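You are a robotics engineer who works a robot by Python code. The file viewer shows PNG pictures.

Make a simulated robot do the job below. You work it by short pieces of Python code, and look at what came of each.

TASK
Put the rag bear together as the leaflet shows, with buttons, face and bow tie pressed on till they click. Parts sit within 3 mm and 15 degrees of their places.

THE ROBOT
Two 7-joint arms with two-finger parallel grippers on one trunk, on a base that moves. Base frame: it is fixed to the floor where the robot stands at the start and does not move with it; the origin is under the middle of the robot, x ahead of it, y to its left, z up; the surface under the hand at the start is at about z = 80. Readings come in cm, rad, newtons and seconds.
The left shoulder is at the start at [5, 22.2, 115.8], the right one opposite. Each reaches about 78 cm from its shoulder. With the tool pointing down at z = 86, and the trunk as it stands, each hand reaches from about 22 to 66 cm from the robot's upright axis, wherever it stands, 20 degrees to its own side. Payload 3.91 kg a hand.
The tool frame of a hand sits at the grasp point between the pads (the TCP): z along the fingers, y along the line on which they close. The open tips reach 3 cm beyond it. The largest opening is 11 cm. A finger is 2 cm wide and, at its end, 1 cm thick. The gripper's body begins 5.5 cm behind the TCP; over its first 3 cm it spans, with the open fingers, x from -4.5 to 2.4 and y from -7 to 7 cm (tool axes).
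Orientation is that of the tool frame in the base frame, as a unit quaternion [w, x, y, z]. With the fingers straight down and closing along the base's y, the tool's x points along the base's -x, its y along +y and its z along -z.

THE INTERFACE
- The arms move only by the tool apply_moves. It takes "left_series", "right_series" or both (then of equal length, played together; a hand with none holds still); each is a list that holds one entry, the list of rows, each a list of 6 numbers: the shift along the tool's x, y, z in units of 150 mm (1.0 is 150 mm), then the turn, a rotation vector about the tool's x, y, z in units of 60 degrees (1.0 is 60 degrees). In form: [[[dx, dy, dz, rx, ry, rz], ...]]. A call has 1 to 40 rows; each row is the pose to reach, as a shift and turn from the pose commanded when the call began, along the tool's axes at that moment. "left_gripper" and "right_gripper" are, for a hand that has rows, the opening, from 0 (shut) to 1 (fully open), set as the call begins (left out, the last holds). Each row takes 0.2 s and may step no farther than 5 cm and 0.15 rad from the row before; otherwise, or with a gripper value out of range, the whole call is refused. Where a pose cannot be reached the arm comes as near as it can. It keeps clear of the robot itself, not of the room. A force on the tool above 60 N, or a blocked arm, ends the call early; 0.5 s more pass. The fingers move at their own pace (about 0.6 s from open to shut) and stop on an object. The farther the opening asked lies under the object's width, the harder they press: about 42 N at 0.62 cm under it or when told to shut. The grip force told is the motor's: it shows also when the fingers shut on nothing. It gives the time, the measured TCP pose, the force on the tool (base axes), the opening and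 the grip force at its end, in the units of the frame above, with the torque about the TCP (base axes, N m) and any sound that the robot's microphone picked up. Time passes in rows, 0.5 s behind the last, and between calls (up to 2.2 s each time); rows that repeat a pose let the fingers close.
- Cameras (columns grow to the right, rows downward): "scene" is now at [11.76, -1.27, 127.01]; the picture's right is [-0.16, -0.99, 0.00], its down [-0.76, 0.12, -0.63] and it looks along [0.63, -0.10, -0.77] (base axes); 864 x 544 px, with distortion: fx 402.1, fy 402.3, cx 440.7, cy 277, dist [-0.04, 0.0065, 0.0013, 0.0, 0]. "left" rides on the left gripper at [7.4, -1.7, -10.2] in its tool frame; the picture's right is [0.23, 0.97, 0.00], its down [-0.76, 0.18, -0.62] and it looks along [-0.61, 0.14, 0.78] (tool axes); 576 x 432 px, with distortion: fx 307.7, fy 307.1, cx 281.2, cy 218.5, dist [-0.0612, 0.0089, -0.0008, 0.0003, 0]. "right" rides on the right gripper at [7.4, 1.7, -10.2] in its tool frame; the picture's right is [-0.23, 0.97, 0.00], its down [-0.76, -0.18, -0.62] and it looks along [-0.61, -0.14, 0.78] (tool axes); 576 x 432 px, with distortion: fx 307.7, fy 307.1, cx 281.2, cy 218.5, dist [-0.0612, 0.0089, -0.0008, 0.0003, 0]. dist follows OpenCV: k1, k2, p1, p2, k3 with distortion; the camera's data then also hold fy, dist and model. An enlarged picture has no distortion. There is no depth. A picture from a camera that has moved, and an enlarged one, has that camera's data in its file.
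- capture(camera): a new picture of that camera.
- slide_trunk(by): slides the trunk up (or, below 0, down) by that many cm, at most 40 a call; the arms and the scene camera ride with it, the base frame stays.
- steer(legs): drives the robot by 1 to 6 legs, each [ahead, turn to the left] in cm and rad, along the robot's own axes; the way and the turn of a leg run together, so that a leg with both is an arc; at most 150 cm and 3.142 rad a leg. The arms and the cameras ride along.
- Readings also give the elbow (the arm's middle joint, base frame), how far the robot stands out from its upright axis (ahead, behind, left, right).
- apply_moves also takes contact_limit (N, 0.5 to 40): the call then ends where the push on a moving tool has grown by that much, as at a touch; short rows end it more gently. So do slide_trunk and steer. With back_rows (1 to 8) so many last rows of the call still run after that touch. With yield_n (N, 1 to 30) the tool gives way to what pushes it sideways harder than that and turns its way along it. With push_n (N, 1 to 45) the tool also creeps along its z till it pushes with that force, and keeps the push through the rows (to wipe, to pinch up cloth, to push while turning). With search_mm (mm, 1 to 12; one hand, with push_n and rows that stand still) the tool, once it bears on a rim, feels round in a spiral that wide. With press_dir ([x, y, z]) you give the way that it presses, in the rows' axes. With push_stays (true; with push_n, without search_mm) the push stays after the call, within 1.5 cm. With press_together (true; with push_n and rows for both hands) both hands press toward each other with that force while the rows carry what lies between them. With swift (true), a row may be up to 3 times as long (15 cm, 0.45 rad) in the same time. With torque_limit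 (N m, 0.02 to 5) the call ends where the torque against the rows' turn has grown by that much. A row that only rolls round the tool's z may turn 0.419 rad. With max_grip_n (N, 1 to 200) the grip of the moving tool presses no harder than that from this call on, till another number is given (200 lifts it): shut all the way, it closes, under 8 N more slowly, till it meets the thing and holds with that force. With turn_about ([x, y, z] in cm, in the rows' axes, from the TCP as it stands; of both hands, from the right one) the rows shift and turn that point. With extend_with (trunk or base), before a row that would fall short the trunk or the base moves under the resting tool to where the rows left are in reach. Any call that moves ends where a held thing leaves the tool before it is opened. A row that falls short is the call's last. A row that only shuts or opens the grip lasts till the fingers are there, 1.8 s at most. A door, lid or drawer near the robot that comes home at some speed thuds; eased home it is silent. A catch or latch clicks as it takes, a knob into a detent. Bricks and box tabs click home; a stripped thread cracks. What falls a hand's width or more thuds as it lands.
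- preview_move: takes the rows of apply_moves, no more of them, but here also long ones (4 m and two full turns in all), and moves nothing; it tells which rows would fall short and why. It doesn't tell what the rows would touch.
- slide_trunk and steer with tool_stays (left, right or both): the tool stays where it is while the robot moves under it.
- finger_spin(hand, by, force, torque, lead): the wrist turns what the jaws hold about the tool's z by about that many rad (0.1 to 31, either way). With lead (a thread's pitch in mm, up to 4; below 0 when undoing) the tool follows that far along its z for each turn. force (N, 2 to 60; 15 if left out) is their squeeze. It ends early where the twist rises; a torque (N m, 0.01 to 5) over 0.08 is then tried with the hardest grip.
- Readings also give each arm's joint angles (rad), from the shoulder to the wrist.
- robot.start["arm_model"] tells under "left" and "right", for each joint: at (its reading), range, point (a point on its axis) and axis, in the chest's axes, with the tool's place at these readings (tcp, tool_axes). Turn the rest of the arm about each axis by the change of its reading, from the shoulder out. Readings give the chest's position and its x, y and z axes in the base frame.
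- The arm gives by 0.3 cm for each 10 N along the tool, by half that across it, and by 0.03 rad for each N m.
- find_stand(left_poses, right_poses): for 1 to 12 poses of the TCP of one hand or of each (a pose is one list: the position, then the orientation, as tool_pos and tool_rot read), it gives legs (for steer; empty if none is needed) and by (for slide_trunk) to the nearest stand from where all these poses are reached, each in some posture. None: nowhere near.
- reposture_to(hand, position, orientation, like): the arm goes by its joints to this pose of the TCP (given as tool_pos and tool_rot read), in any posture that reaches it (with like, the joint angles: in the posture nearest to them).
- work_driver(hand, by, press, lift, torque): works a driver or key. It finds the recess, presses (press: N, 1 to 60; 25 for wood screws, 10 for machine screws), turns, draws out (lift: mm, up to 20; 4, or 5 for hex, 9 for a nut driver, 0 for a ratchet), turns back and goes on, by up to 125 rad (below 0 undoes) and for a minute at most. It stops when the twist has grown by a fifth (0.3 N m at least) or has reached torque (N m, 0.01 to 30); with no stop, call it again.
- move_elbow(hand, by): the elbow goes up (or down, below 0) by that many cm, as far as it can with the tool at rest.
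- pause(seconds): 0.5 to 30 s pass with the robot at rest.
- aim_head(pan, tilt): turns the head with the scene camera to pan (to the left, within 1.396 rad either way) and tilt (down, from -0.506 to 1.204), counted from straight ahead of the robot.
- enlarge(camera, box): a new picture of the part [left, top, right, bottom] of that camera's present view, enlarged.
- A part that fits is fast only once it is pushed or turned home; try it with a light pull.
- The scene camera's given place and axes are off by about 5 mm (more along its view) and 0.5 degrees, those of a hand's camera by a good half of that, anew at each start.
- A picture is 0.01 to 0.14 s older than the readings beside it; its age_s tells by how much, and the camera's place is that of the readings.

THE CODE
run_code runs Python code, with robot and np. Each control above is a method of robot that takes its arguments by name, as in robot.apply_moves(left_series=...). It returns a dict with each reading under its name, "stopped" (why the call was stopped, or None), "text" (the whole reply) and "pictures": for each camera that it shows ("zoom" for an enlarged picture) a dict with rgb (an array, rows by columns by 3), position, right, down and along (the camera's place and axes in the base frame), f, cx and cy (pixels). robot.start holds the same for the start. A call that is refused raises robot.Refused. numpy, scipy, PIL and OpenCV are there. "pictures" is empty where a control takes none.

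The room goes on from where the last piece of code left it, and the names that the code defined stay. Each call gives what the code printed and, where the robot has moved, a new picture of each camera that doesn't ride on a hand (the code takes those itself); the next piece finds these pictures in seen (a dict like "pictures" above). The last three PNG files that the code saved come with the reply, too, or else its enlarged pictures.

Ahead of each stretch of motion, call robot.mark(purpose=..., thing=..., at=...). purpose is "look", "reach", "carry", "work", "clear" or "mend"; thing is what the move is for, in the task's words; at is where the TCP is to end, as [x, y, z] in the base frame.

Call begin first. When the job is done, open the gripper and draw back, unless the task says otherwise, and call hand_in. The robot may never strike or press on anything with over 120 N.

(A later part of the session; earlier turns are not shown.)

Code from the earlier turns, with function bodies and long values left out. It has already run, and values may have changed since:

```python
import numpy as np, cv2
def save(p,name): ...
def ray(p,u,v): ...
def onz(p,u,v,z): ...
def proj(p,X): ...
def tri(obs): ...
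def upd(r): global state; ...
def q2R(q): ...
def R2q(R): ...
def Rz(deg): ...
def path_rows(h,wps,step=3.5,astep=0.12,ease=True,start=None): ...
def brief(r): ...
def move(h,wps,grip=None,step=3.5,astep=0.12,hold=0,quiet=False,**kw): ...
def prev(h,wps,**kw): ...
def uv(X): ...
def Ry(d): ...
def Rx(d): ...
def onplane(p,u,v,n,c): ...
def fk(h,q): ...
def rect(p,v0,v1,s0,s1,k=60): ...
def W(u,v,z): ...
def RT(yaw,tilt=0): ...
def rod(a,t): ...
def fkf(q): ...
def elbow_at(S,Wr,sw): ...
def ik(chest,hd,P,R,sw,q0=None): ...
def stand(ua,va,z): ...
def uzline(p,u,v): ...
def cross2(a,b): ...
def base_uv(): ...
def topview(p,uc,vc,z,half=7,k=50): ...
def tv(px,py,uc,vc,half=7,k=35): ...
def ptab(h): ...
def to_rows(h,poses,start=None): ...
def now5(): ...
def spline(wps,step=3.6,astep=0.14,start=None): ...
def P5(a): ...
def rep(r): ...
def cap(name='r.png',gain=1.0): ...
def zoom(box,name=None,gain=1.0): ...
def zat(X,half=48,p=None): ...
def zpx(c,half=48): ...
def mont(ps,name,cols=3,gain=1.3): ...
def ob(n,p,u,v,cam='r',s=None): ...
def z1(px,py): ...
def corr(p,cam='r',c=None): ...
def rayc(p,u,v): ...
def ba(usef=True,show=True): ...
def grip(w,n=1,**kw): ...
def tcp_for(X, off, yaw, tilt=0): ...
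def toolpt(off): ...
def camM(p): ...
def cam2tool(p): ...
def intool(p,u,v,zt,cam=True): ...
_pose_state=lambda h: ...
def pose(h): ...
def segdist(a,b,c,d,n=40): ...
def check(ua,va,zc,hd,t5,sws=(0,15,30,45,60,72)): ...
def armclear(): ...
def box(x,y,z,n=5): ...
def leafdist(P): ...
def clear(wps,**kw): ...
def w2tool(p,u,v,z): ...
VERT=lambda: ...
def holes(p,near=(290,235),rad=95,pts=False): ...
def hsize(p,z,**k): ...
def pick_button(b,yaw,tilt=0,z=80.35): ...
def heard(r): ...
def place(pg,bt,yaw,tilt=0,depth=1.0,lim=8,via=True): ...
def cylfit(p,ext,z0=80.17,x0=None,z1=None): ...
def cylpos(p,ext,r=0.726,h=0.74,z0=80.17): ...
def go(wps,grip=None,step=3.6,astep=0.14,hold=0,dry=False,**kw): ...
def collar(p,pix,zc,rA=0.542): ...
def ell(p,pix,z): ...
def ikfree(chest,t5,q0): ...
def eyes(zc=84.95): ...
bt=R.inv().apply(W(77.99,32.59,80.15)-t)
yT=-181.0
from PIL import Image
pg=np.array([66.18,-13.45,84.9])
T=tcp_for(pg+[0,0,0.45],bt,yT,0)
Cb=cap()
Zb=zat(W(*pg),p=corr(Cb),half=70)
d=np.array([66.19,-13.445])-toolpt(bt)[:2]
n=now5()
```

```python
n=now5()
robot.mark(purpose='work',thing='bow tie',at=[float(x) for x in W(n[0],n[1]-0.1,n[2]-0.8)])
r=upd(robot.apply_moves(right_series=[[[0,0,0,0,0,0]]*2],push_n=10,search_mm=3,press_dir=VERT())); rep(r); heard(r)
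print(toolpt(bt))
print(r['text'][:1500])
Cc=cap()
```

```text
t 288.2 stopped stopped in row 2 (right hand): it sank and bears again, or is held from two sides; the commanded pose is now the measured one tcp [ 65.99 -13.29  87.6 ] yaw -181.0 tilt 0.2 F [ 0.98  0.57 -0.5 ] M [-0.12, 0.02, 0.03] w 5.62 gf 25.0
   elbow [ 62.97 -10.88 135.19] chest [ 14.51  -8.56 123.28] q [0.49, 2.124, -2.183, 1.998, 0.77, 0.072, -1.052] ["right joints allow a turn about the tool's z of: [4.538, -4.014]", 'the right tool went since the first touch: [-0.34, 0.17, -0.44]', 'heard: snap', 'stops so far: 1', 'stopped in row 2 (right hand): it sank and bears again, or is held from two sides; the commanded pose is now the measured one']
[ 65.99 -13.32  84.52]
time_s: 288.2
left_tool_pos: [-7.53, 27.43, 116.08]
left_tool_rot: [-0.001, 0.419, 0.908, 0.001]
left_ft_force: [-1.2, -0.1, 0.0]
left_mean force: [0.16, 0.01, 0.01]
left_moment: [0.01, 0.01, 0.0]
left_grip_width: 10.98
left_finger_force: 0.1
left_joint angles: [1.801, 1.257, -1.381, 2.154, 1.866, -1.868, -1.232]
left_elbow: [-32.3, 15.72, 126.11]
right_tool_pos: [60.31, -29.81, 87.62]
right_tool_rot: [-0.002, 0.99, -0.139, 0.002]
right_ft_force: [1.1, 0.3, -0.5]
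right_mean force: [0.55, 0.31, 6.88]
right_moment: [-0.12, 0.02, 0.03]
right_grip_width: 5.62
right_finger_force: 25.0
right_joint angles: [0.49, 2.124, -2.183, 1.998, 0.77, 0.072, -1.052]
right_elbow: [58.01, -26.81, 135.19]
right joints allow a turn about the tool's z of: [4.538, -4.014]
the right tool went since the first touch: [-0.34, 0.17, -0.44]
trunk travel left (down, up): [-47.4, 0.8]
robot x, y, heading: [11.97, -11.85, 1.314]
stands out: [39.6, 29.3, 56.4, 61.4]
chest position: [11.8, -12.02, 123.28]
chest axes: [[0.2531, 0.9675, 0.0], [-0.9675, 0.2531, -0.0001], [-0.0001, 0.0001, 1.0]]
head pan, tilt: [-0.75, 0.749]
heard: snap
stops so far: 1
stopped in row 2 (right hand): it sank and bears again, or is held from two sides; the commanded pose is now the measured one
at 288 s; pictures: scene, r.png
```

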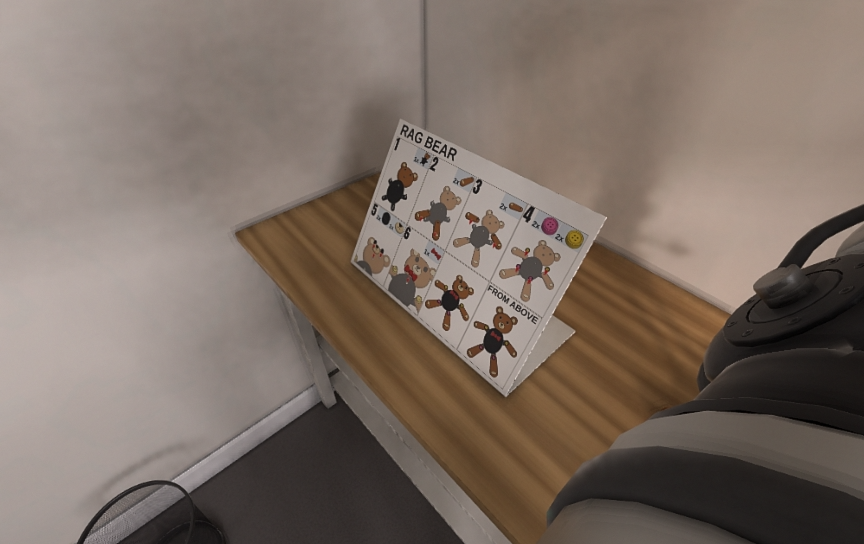

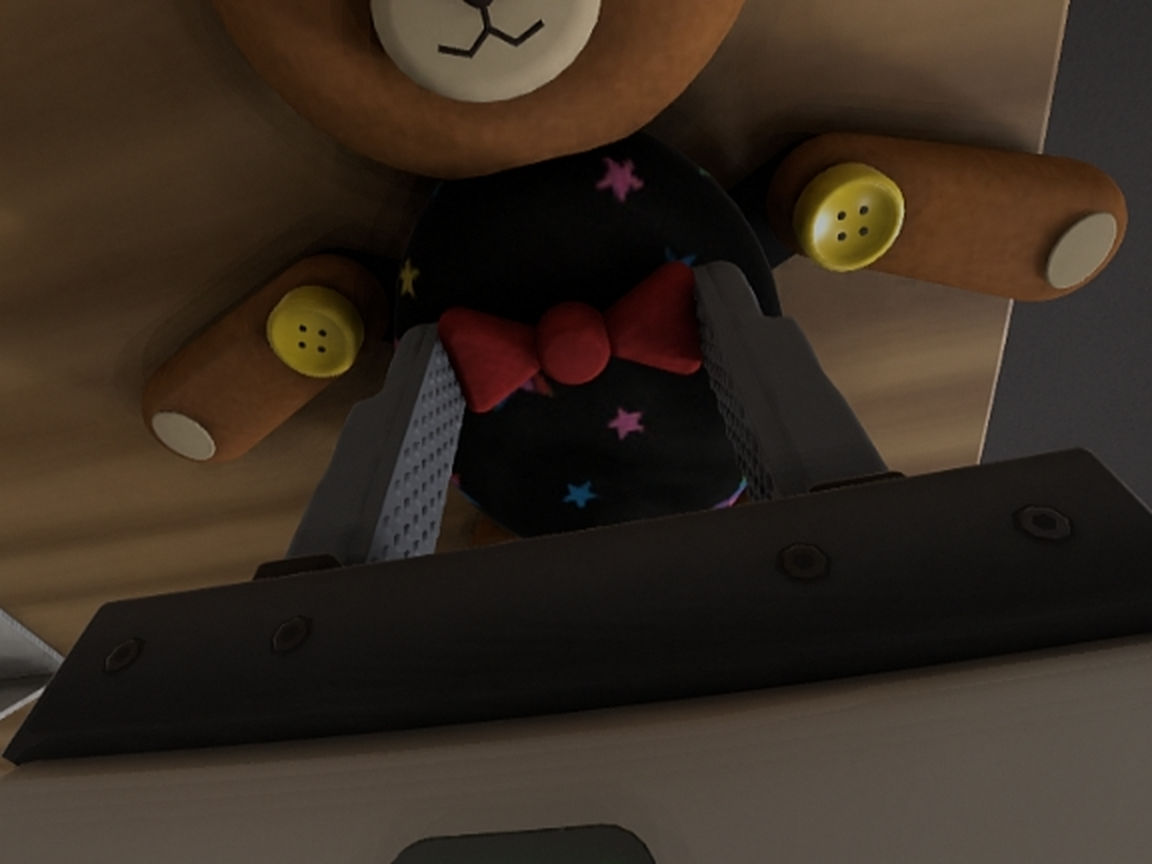

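```python
n=now5()
for end in [(78,-11,106,-181,0),(76,-11,108,-181,0),(79,-11,103,-181,0)]:
    w=[(n[0],n[1],n[2]+4,yT,0),(n[0]+3,n[1],n[2]+10,yT,0),end]
    try:
        print(end, go(w,dry=True))
    except Exception as e: print(end,'ERR',e)
    p=dict(corr(Cc)); p['position']=np.array(p['position'])+W(*end[:3])-W(*n[:3])
    print(np.round([proj(p,W(*x))[0] for x in [(83,-13.8,83),(46,-4,82),(46,-23,82),(64,3,82),(63,-30,82)]]))
```

```text
8 every row is in reach
(78, -11, 106, -181, 0) None
[[301.   6.]
 [288. 280.]
 [404. 261.]
 [207. 203.]
 [461. 158.]]
8 every row is in reach
(76, -11, 108, -181, 0) None
[[295. -19.]
 [285. 263.]
 [400. 243.]
 [205. 183.]
 [455. 137.]]
8 every row is in reach
(79, -11, 103, -181, 0) None
[[305.  22.]
 [289. 298.]
 [409. 279.]
 [206. 222.]
 [471. 177.]]
at 288 s; pictures: scene
```

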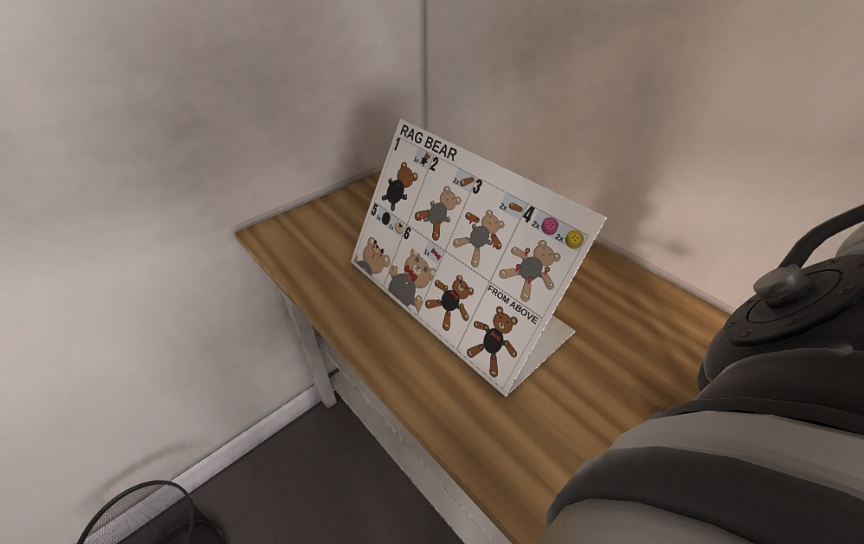

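```python
n=now5()
end=(75,-12,109,-181,0)
w=[(n[0],n[1],n[2]+4,yT,0),(n[0]+2.5,n[1],n[2]+11,yT,0),end]
go(w,dry=True)
robot.mark(purpose='clear',thing='bow tie',at=[float(x) for x in W(*end[:3])])
r=grip(7.2); heard(r)
r=go(w,grip=1.0,hold=1); heard(r)
Cf=cap()
im=topview(corr(Cf),63,-13.5,83.0,22,22)
Image.fromarray(im).save('top.png')
```

```text
8 every row is in reach
t 288.8 stopped None tcp [ 65.92 -13.33  87.68] yaw -181.0 tilt 0.1 F [ 0.1  -0.39 -0.5 ] M [0.02, -0.02, -0.03] w 7.22 gf 0.1
   elbow [ 63.08 -10.8  135.  ] chest [ 14.52  -8.55 123.3 ] q [0.489, 2.122, -2.183, 1.997, 0.77, 0.075, -1.052] ["right joints allow a turn about the tool's z of: [4.538, -4.014]", 'stops so far: 1']
t 290.9 stopped None tcp [ 74.85 -12.05 108.83] yaw -181.0 tilt 0.2 F [ 0.24 -0.14  1.1 ] M [0.03, 0.0, -0.02] w 11.0 gf 0.0
   elbow [ 56.29   1.59 145.28] chest [ 14.52  -8.55 123.29] q [-0.241, 2.489, -1.897, 1.805, 0.579, 0.866, -0.661] ["right joints allow a turn about the tool's z of: [4.014, -2.618]", 'stops so far: 1']
at 291 s; pictures: scene, r.png, top.png
```

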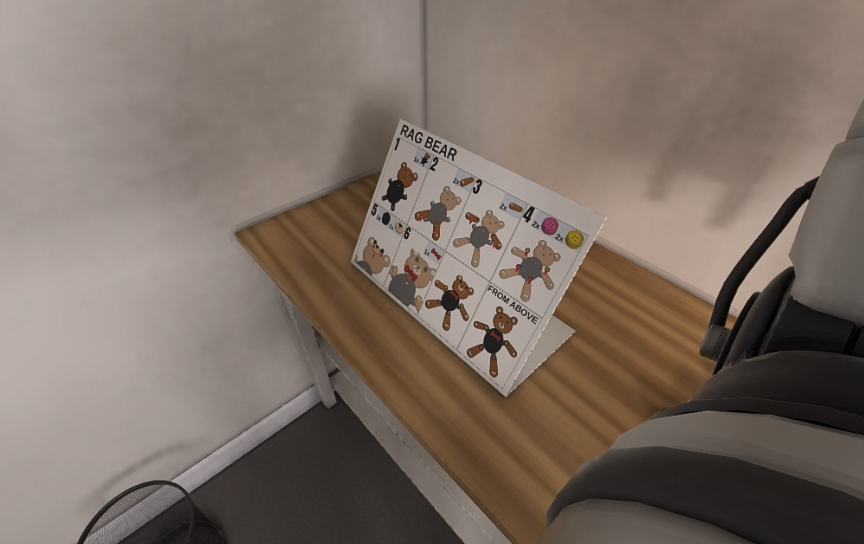

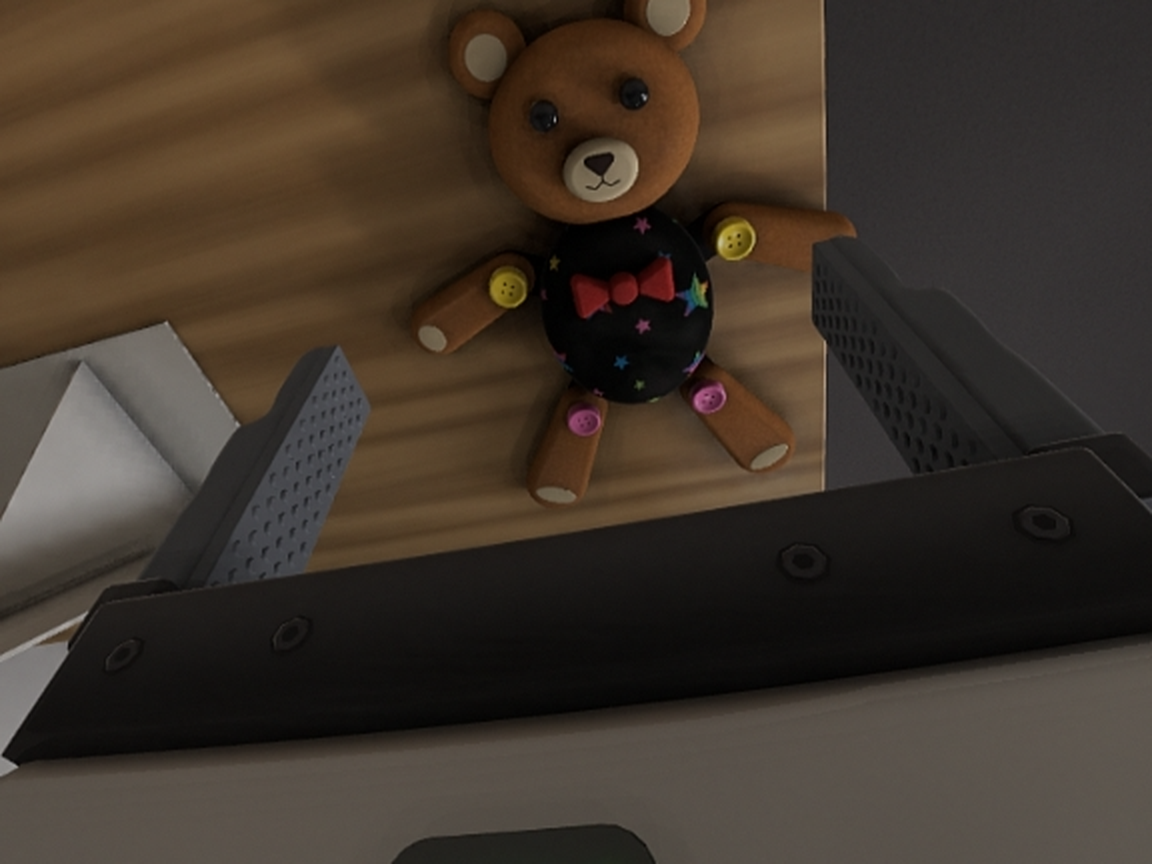

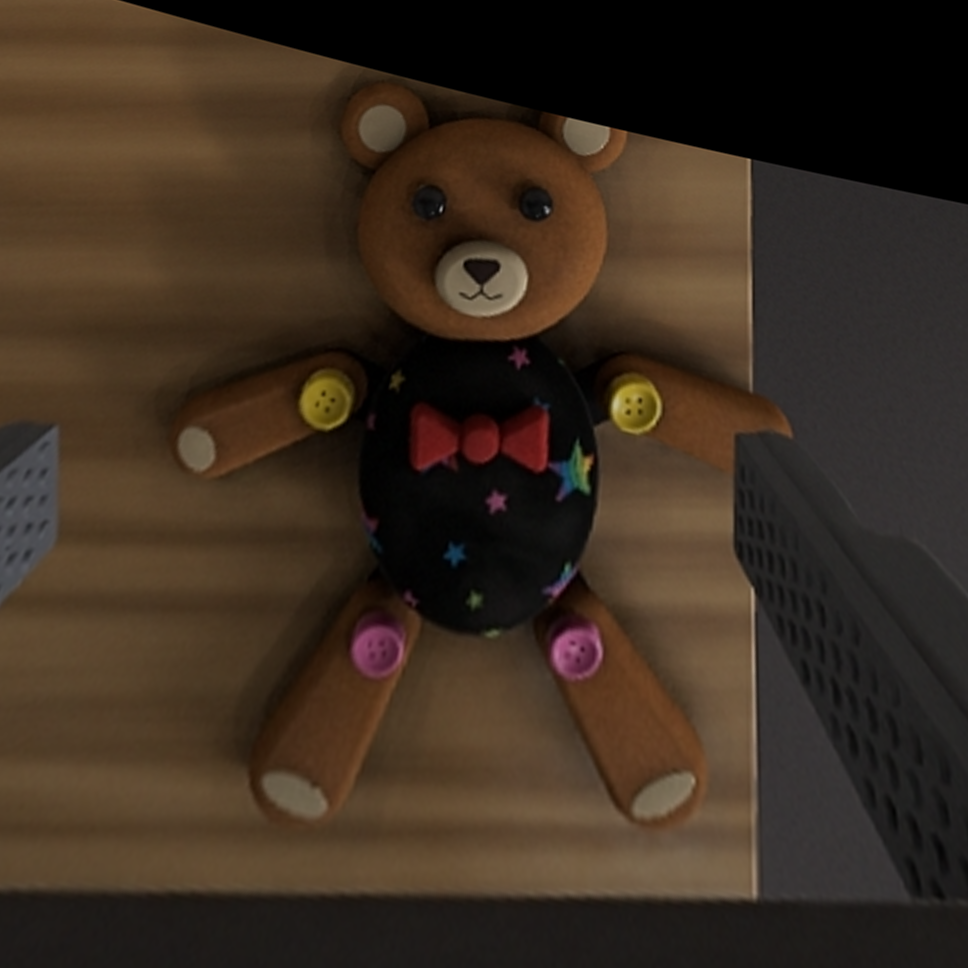

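```python
import cv2
z=robot.enlarge(camera='scene',box=[415,255,555,395])['pictures']['zoom']
Image.fromarray(z['rgb']).save('z1.png')
z2=robot.enlarge(camera='scene',box=[490,200,610,320])['pictures']['zoom']
Image.fromarray(z2['rgb']).save('z2.png')
z3=robot.enlarge(camera='right',box=[190,0,450,260])['pictures']['zoom']
im=topview(corr(z3),63,-13.5,82.0,20,24)
Image.fromarray(np.clip(im*1.4,0,255).astype('uint8')).save('top.png')
```

```text
at 291 s; pictures: z1.png, z2.png, top.png
```

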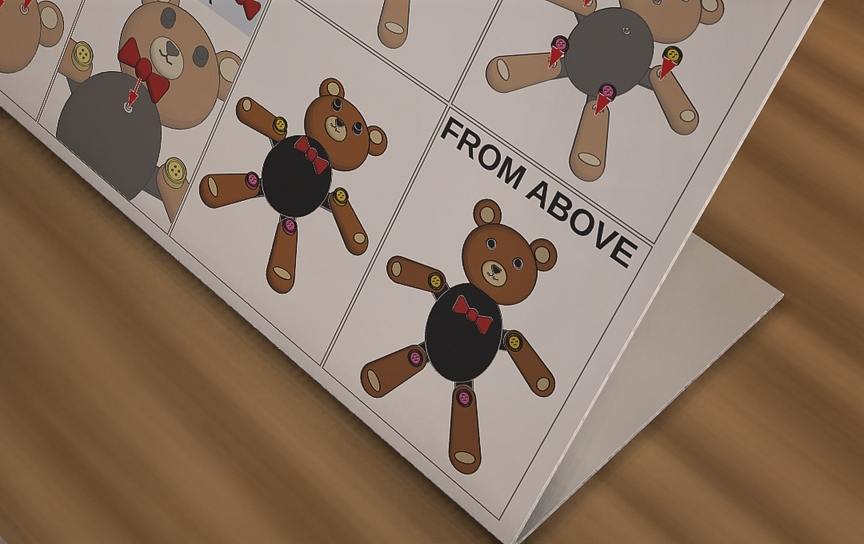

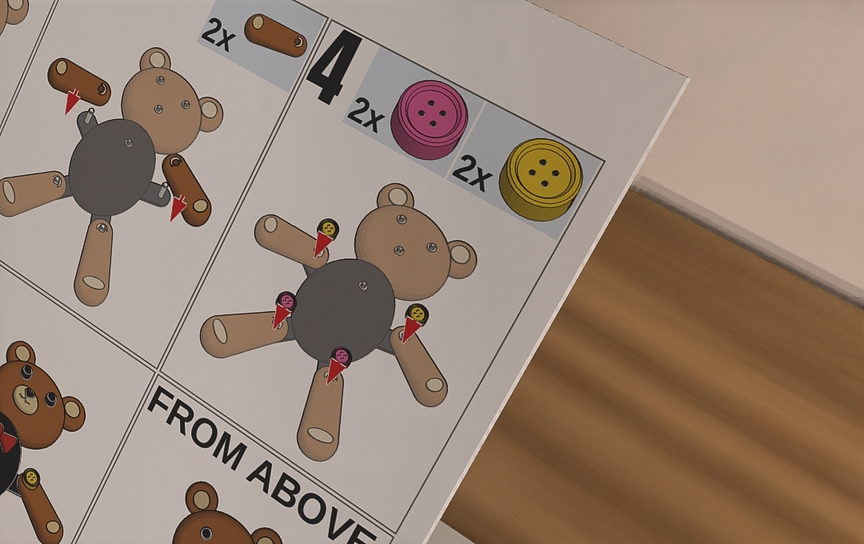

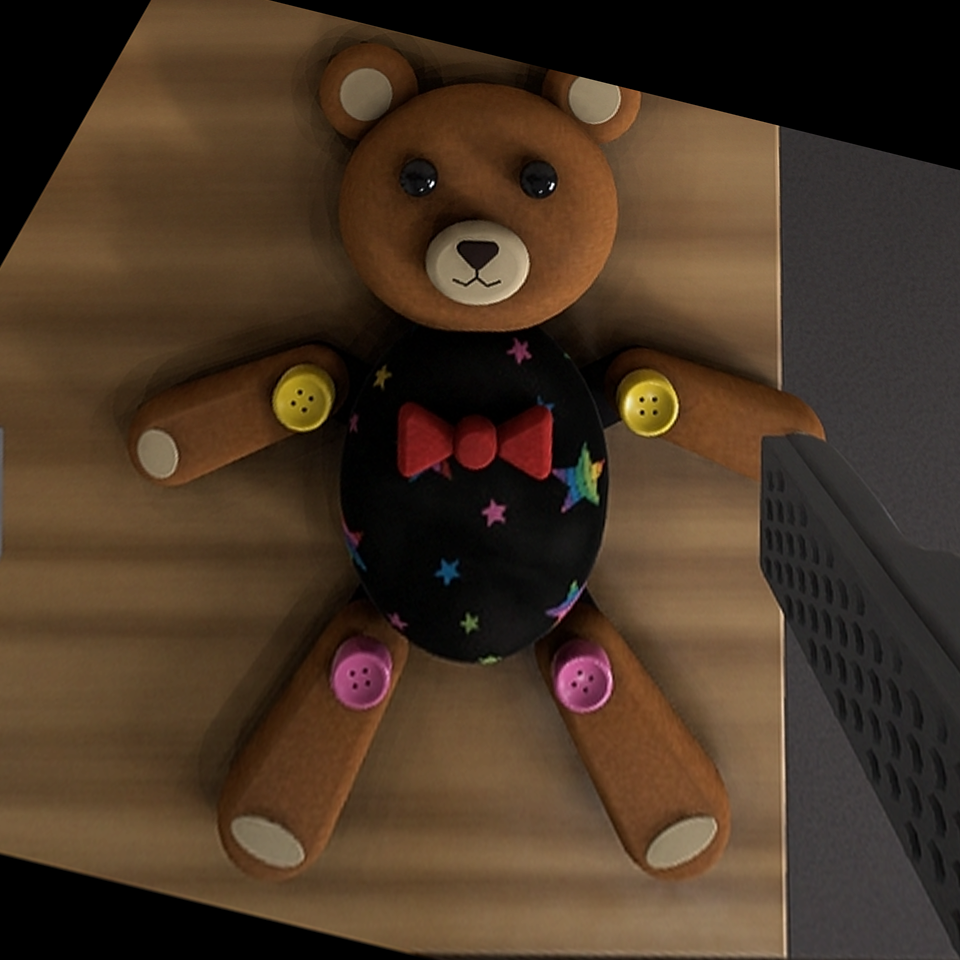

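Request:
hand_in()

```text
Handed in.
```

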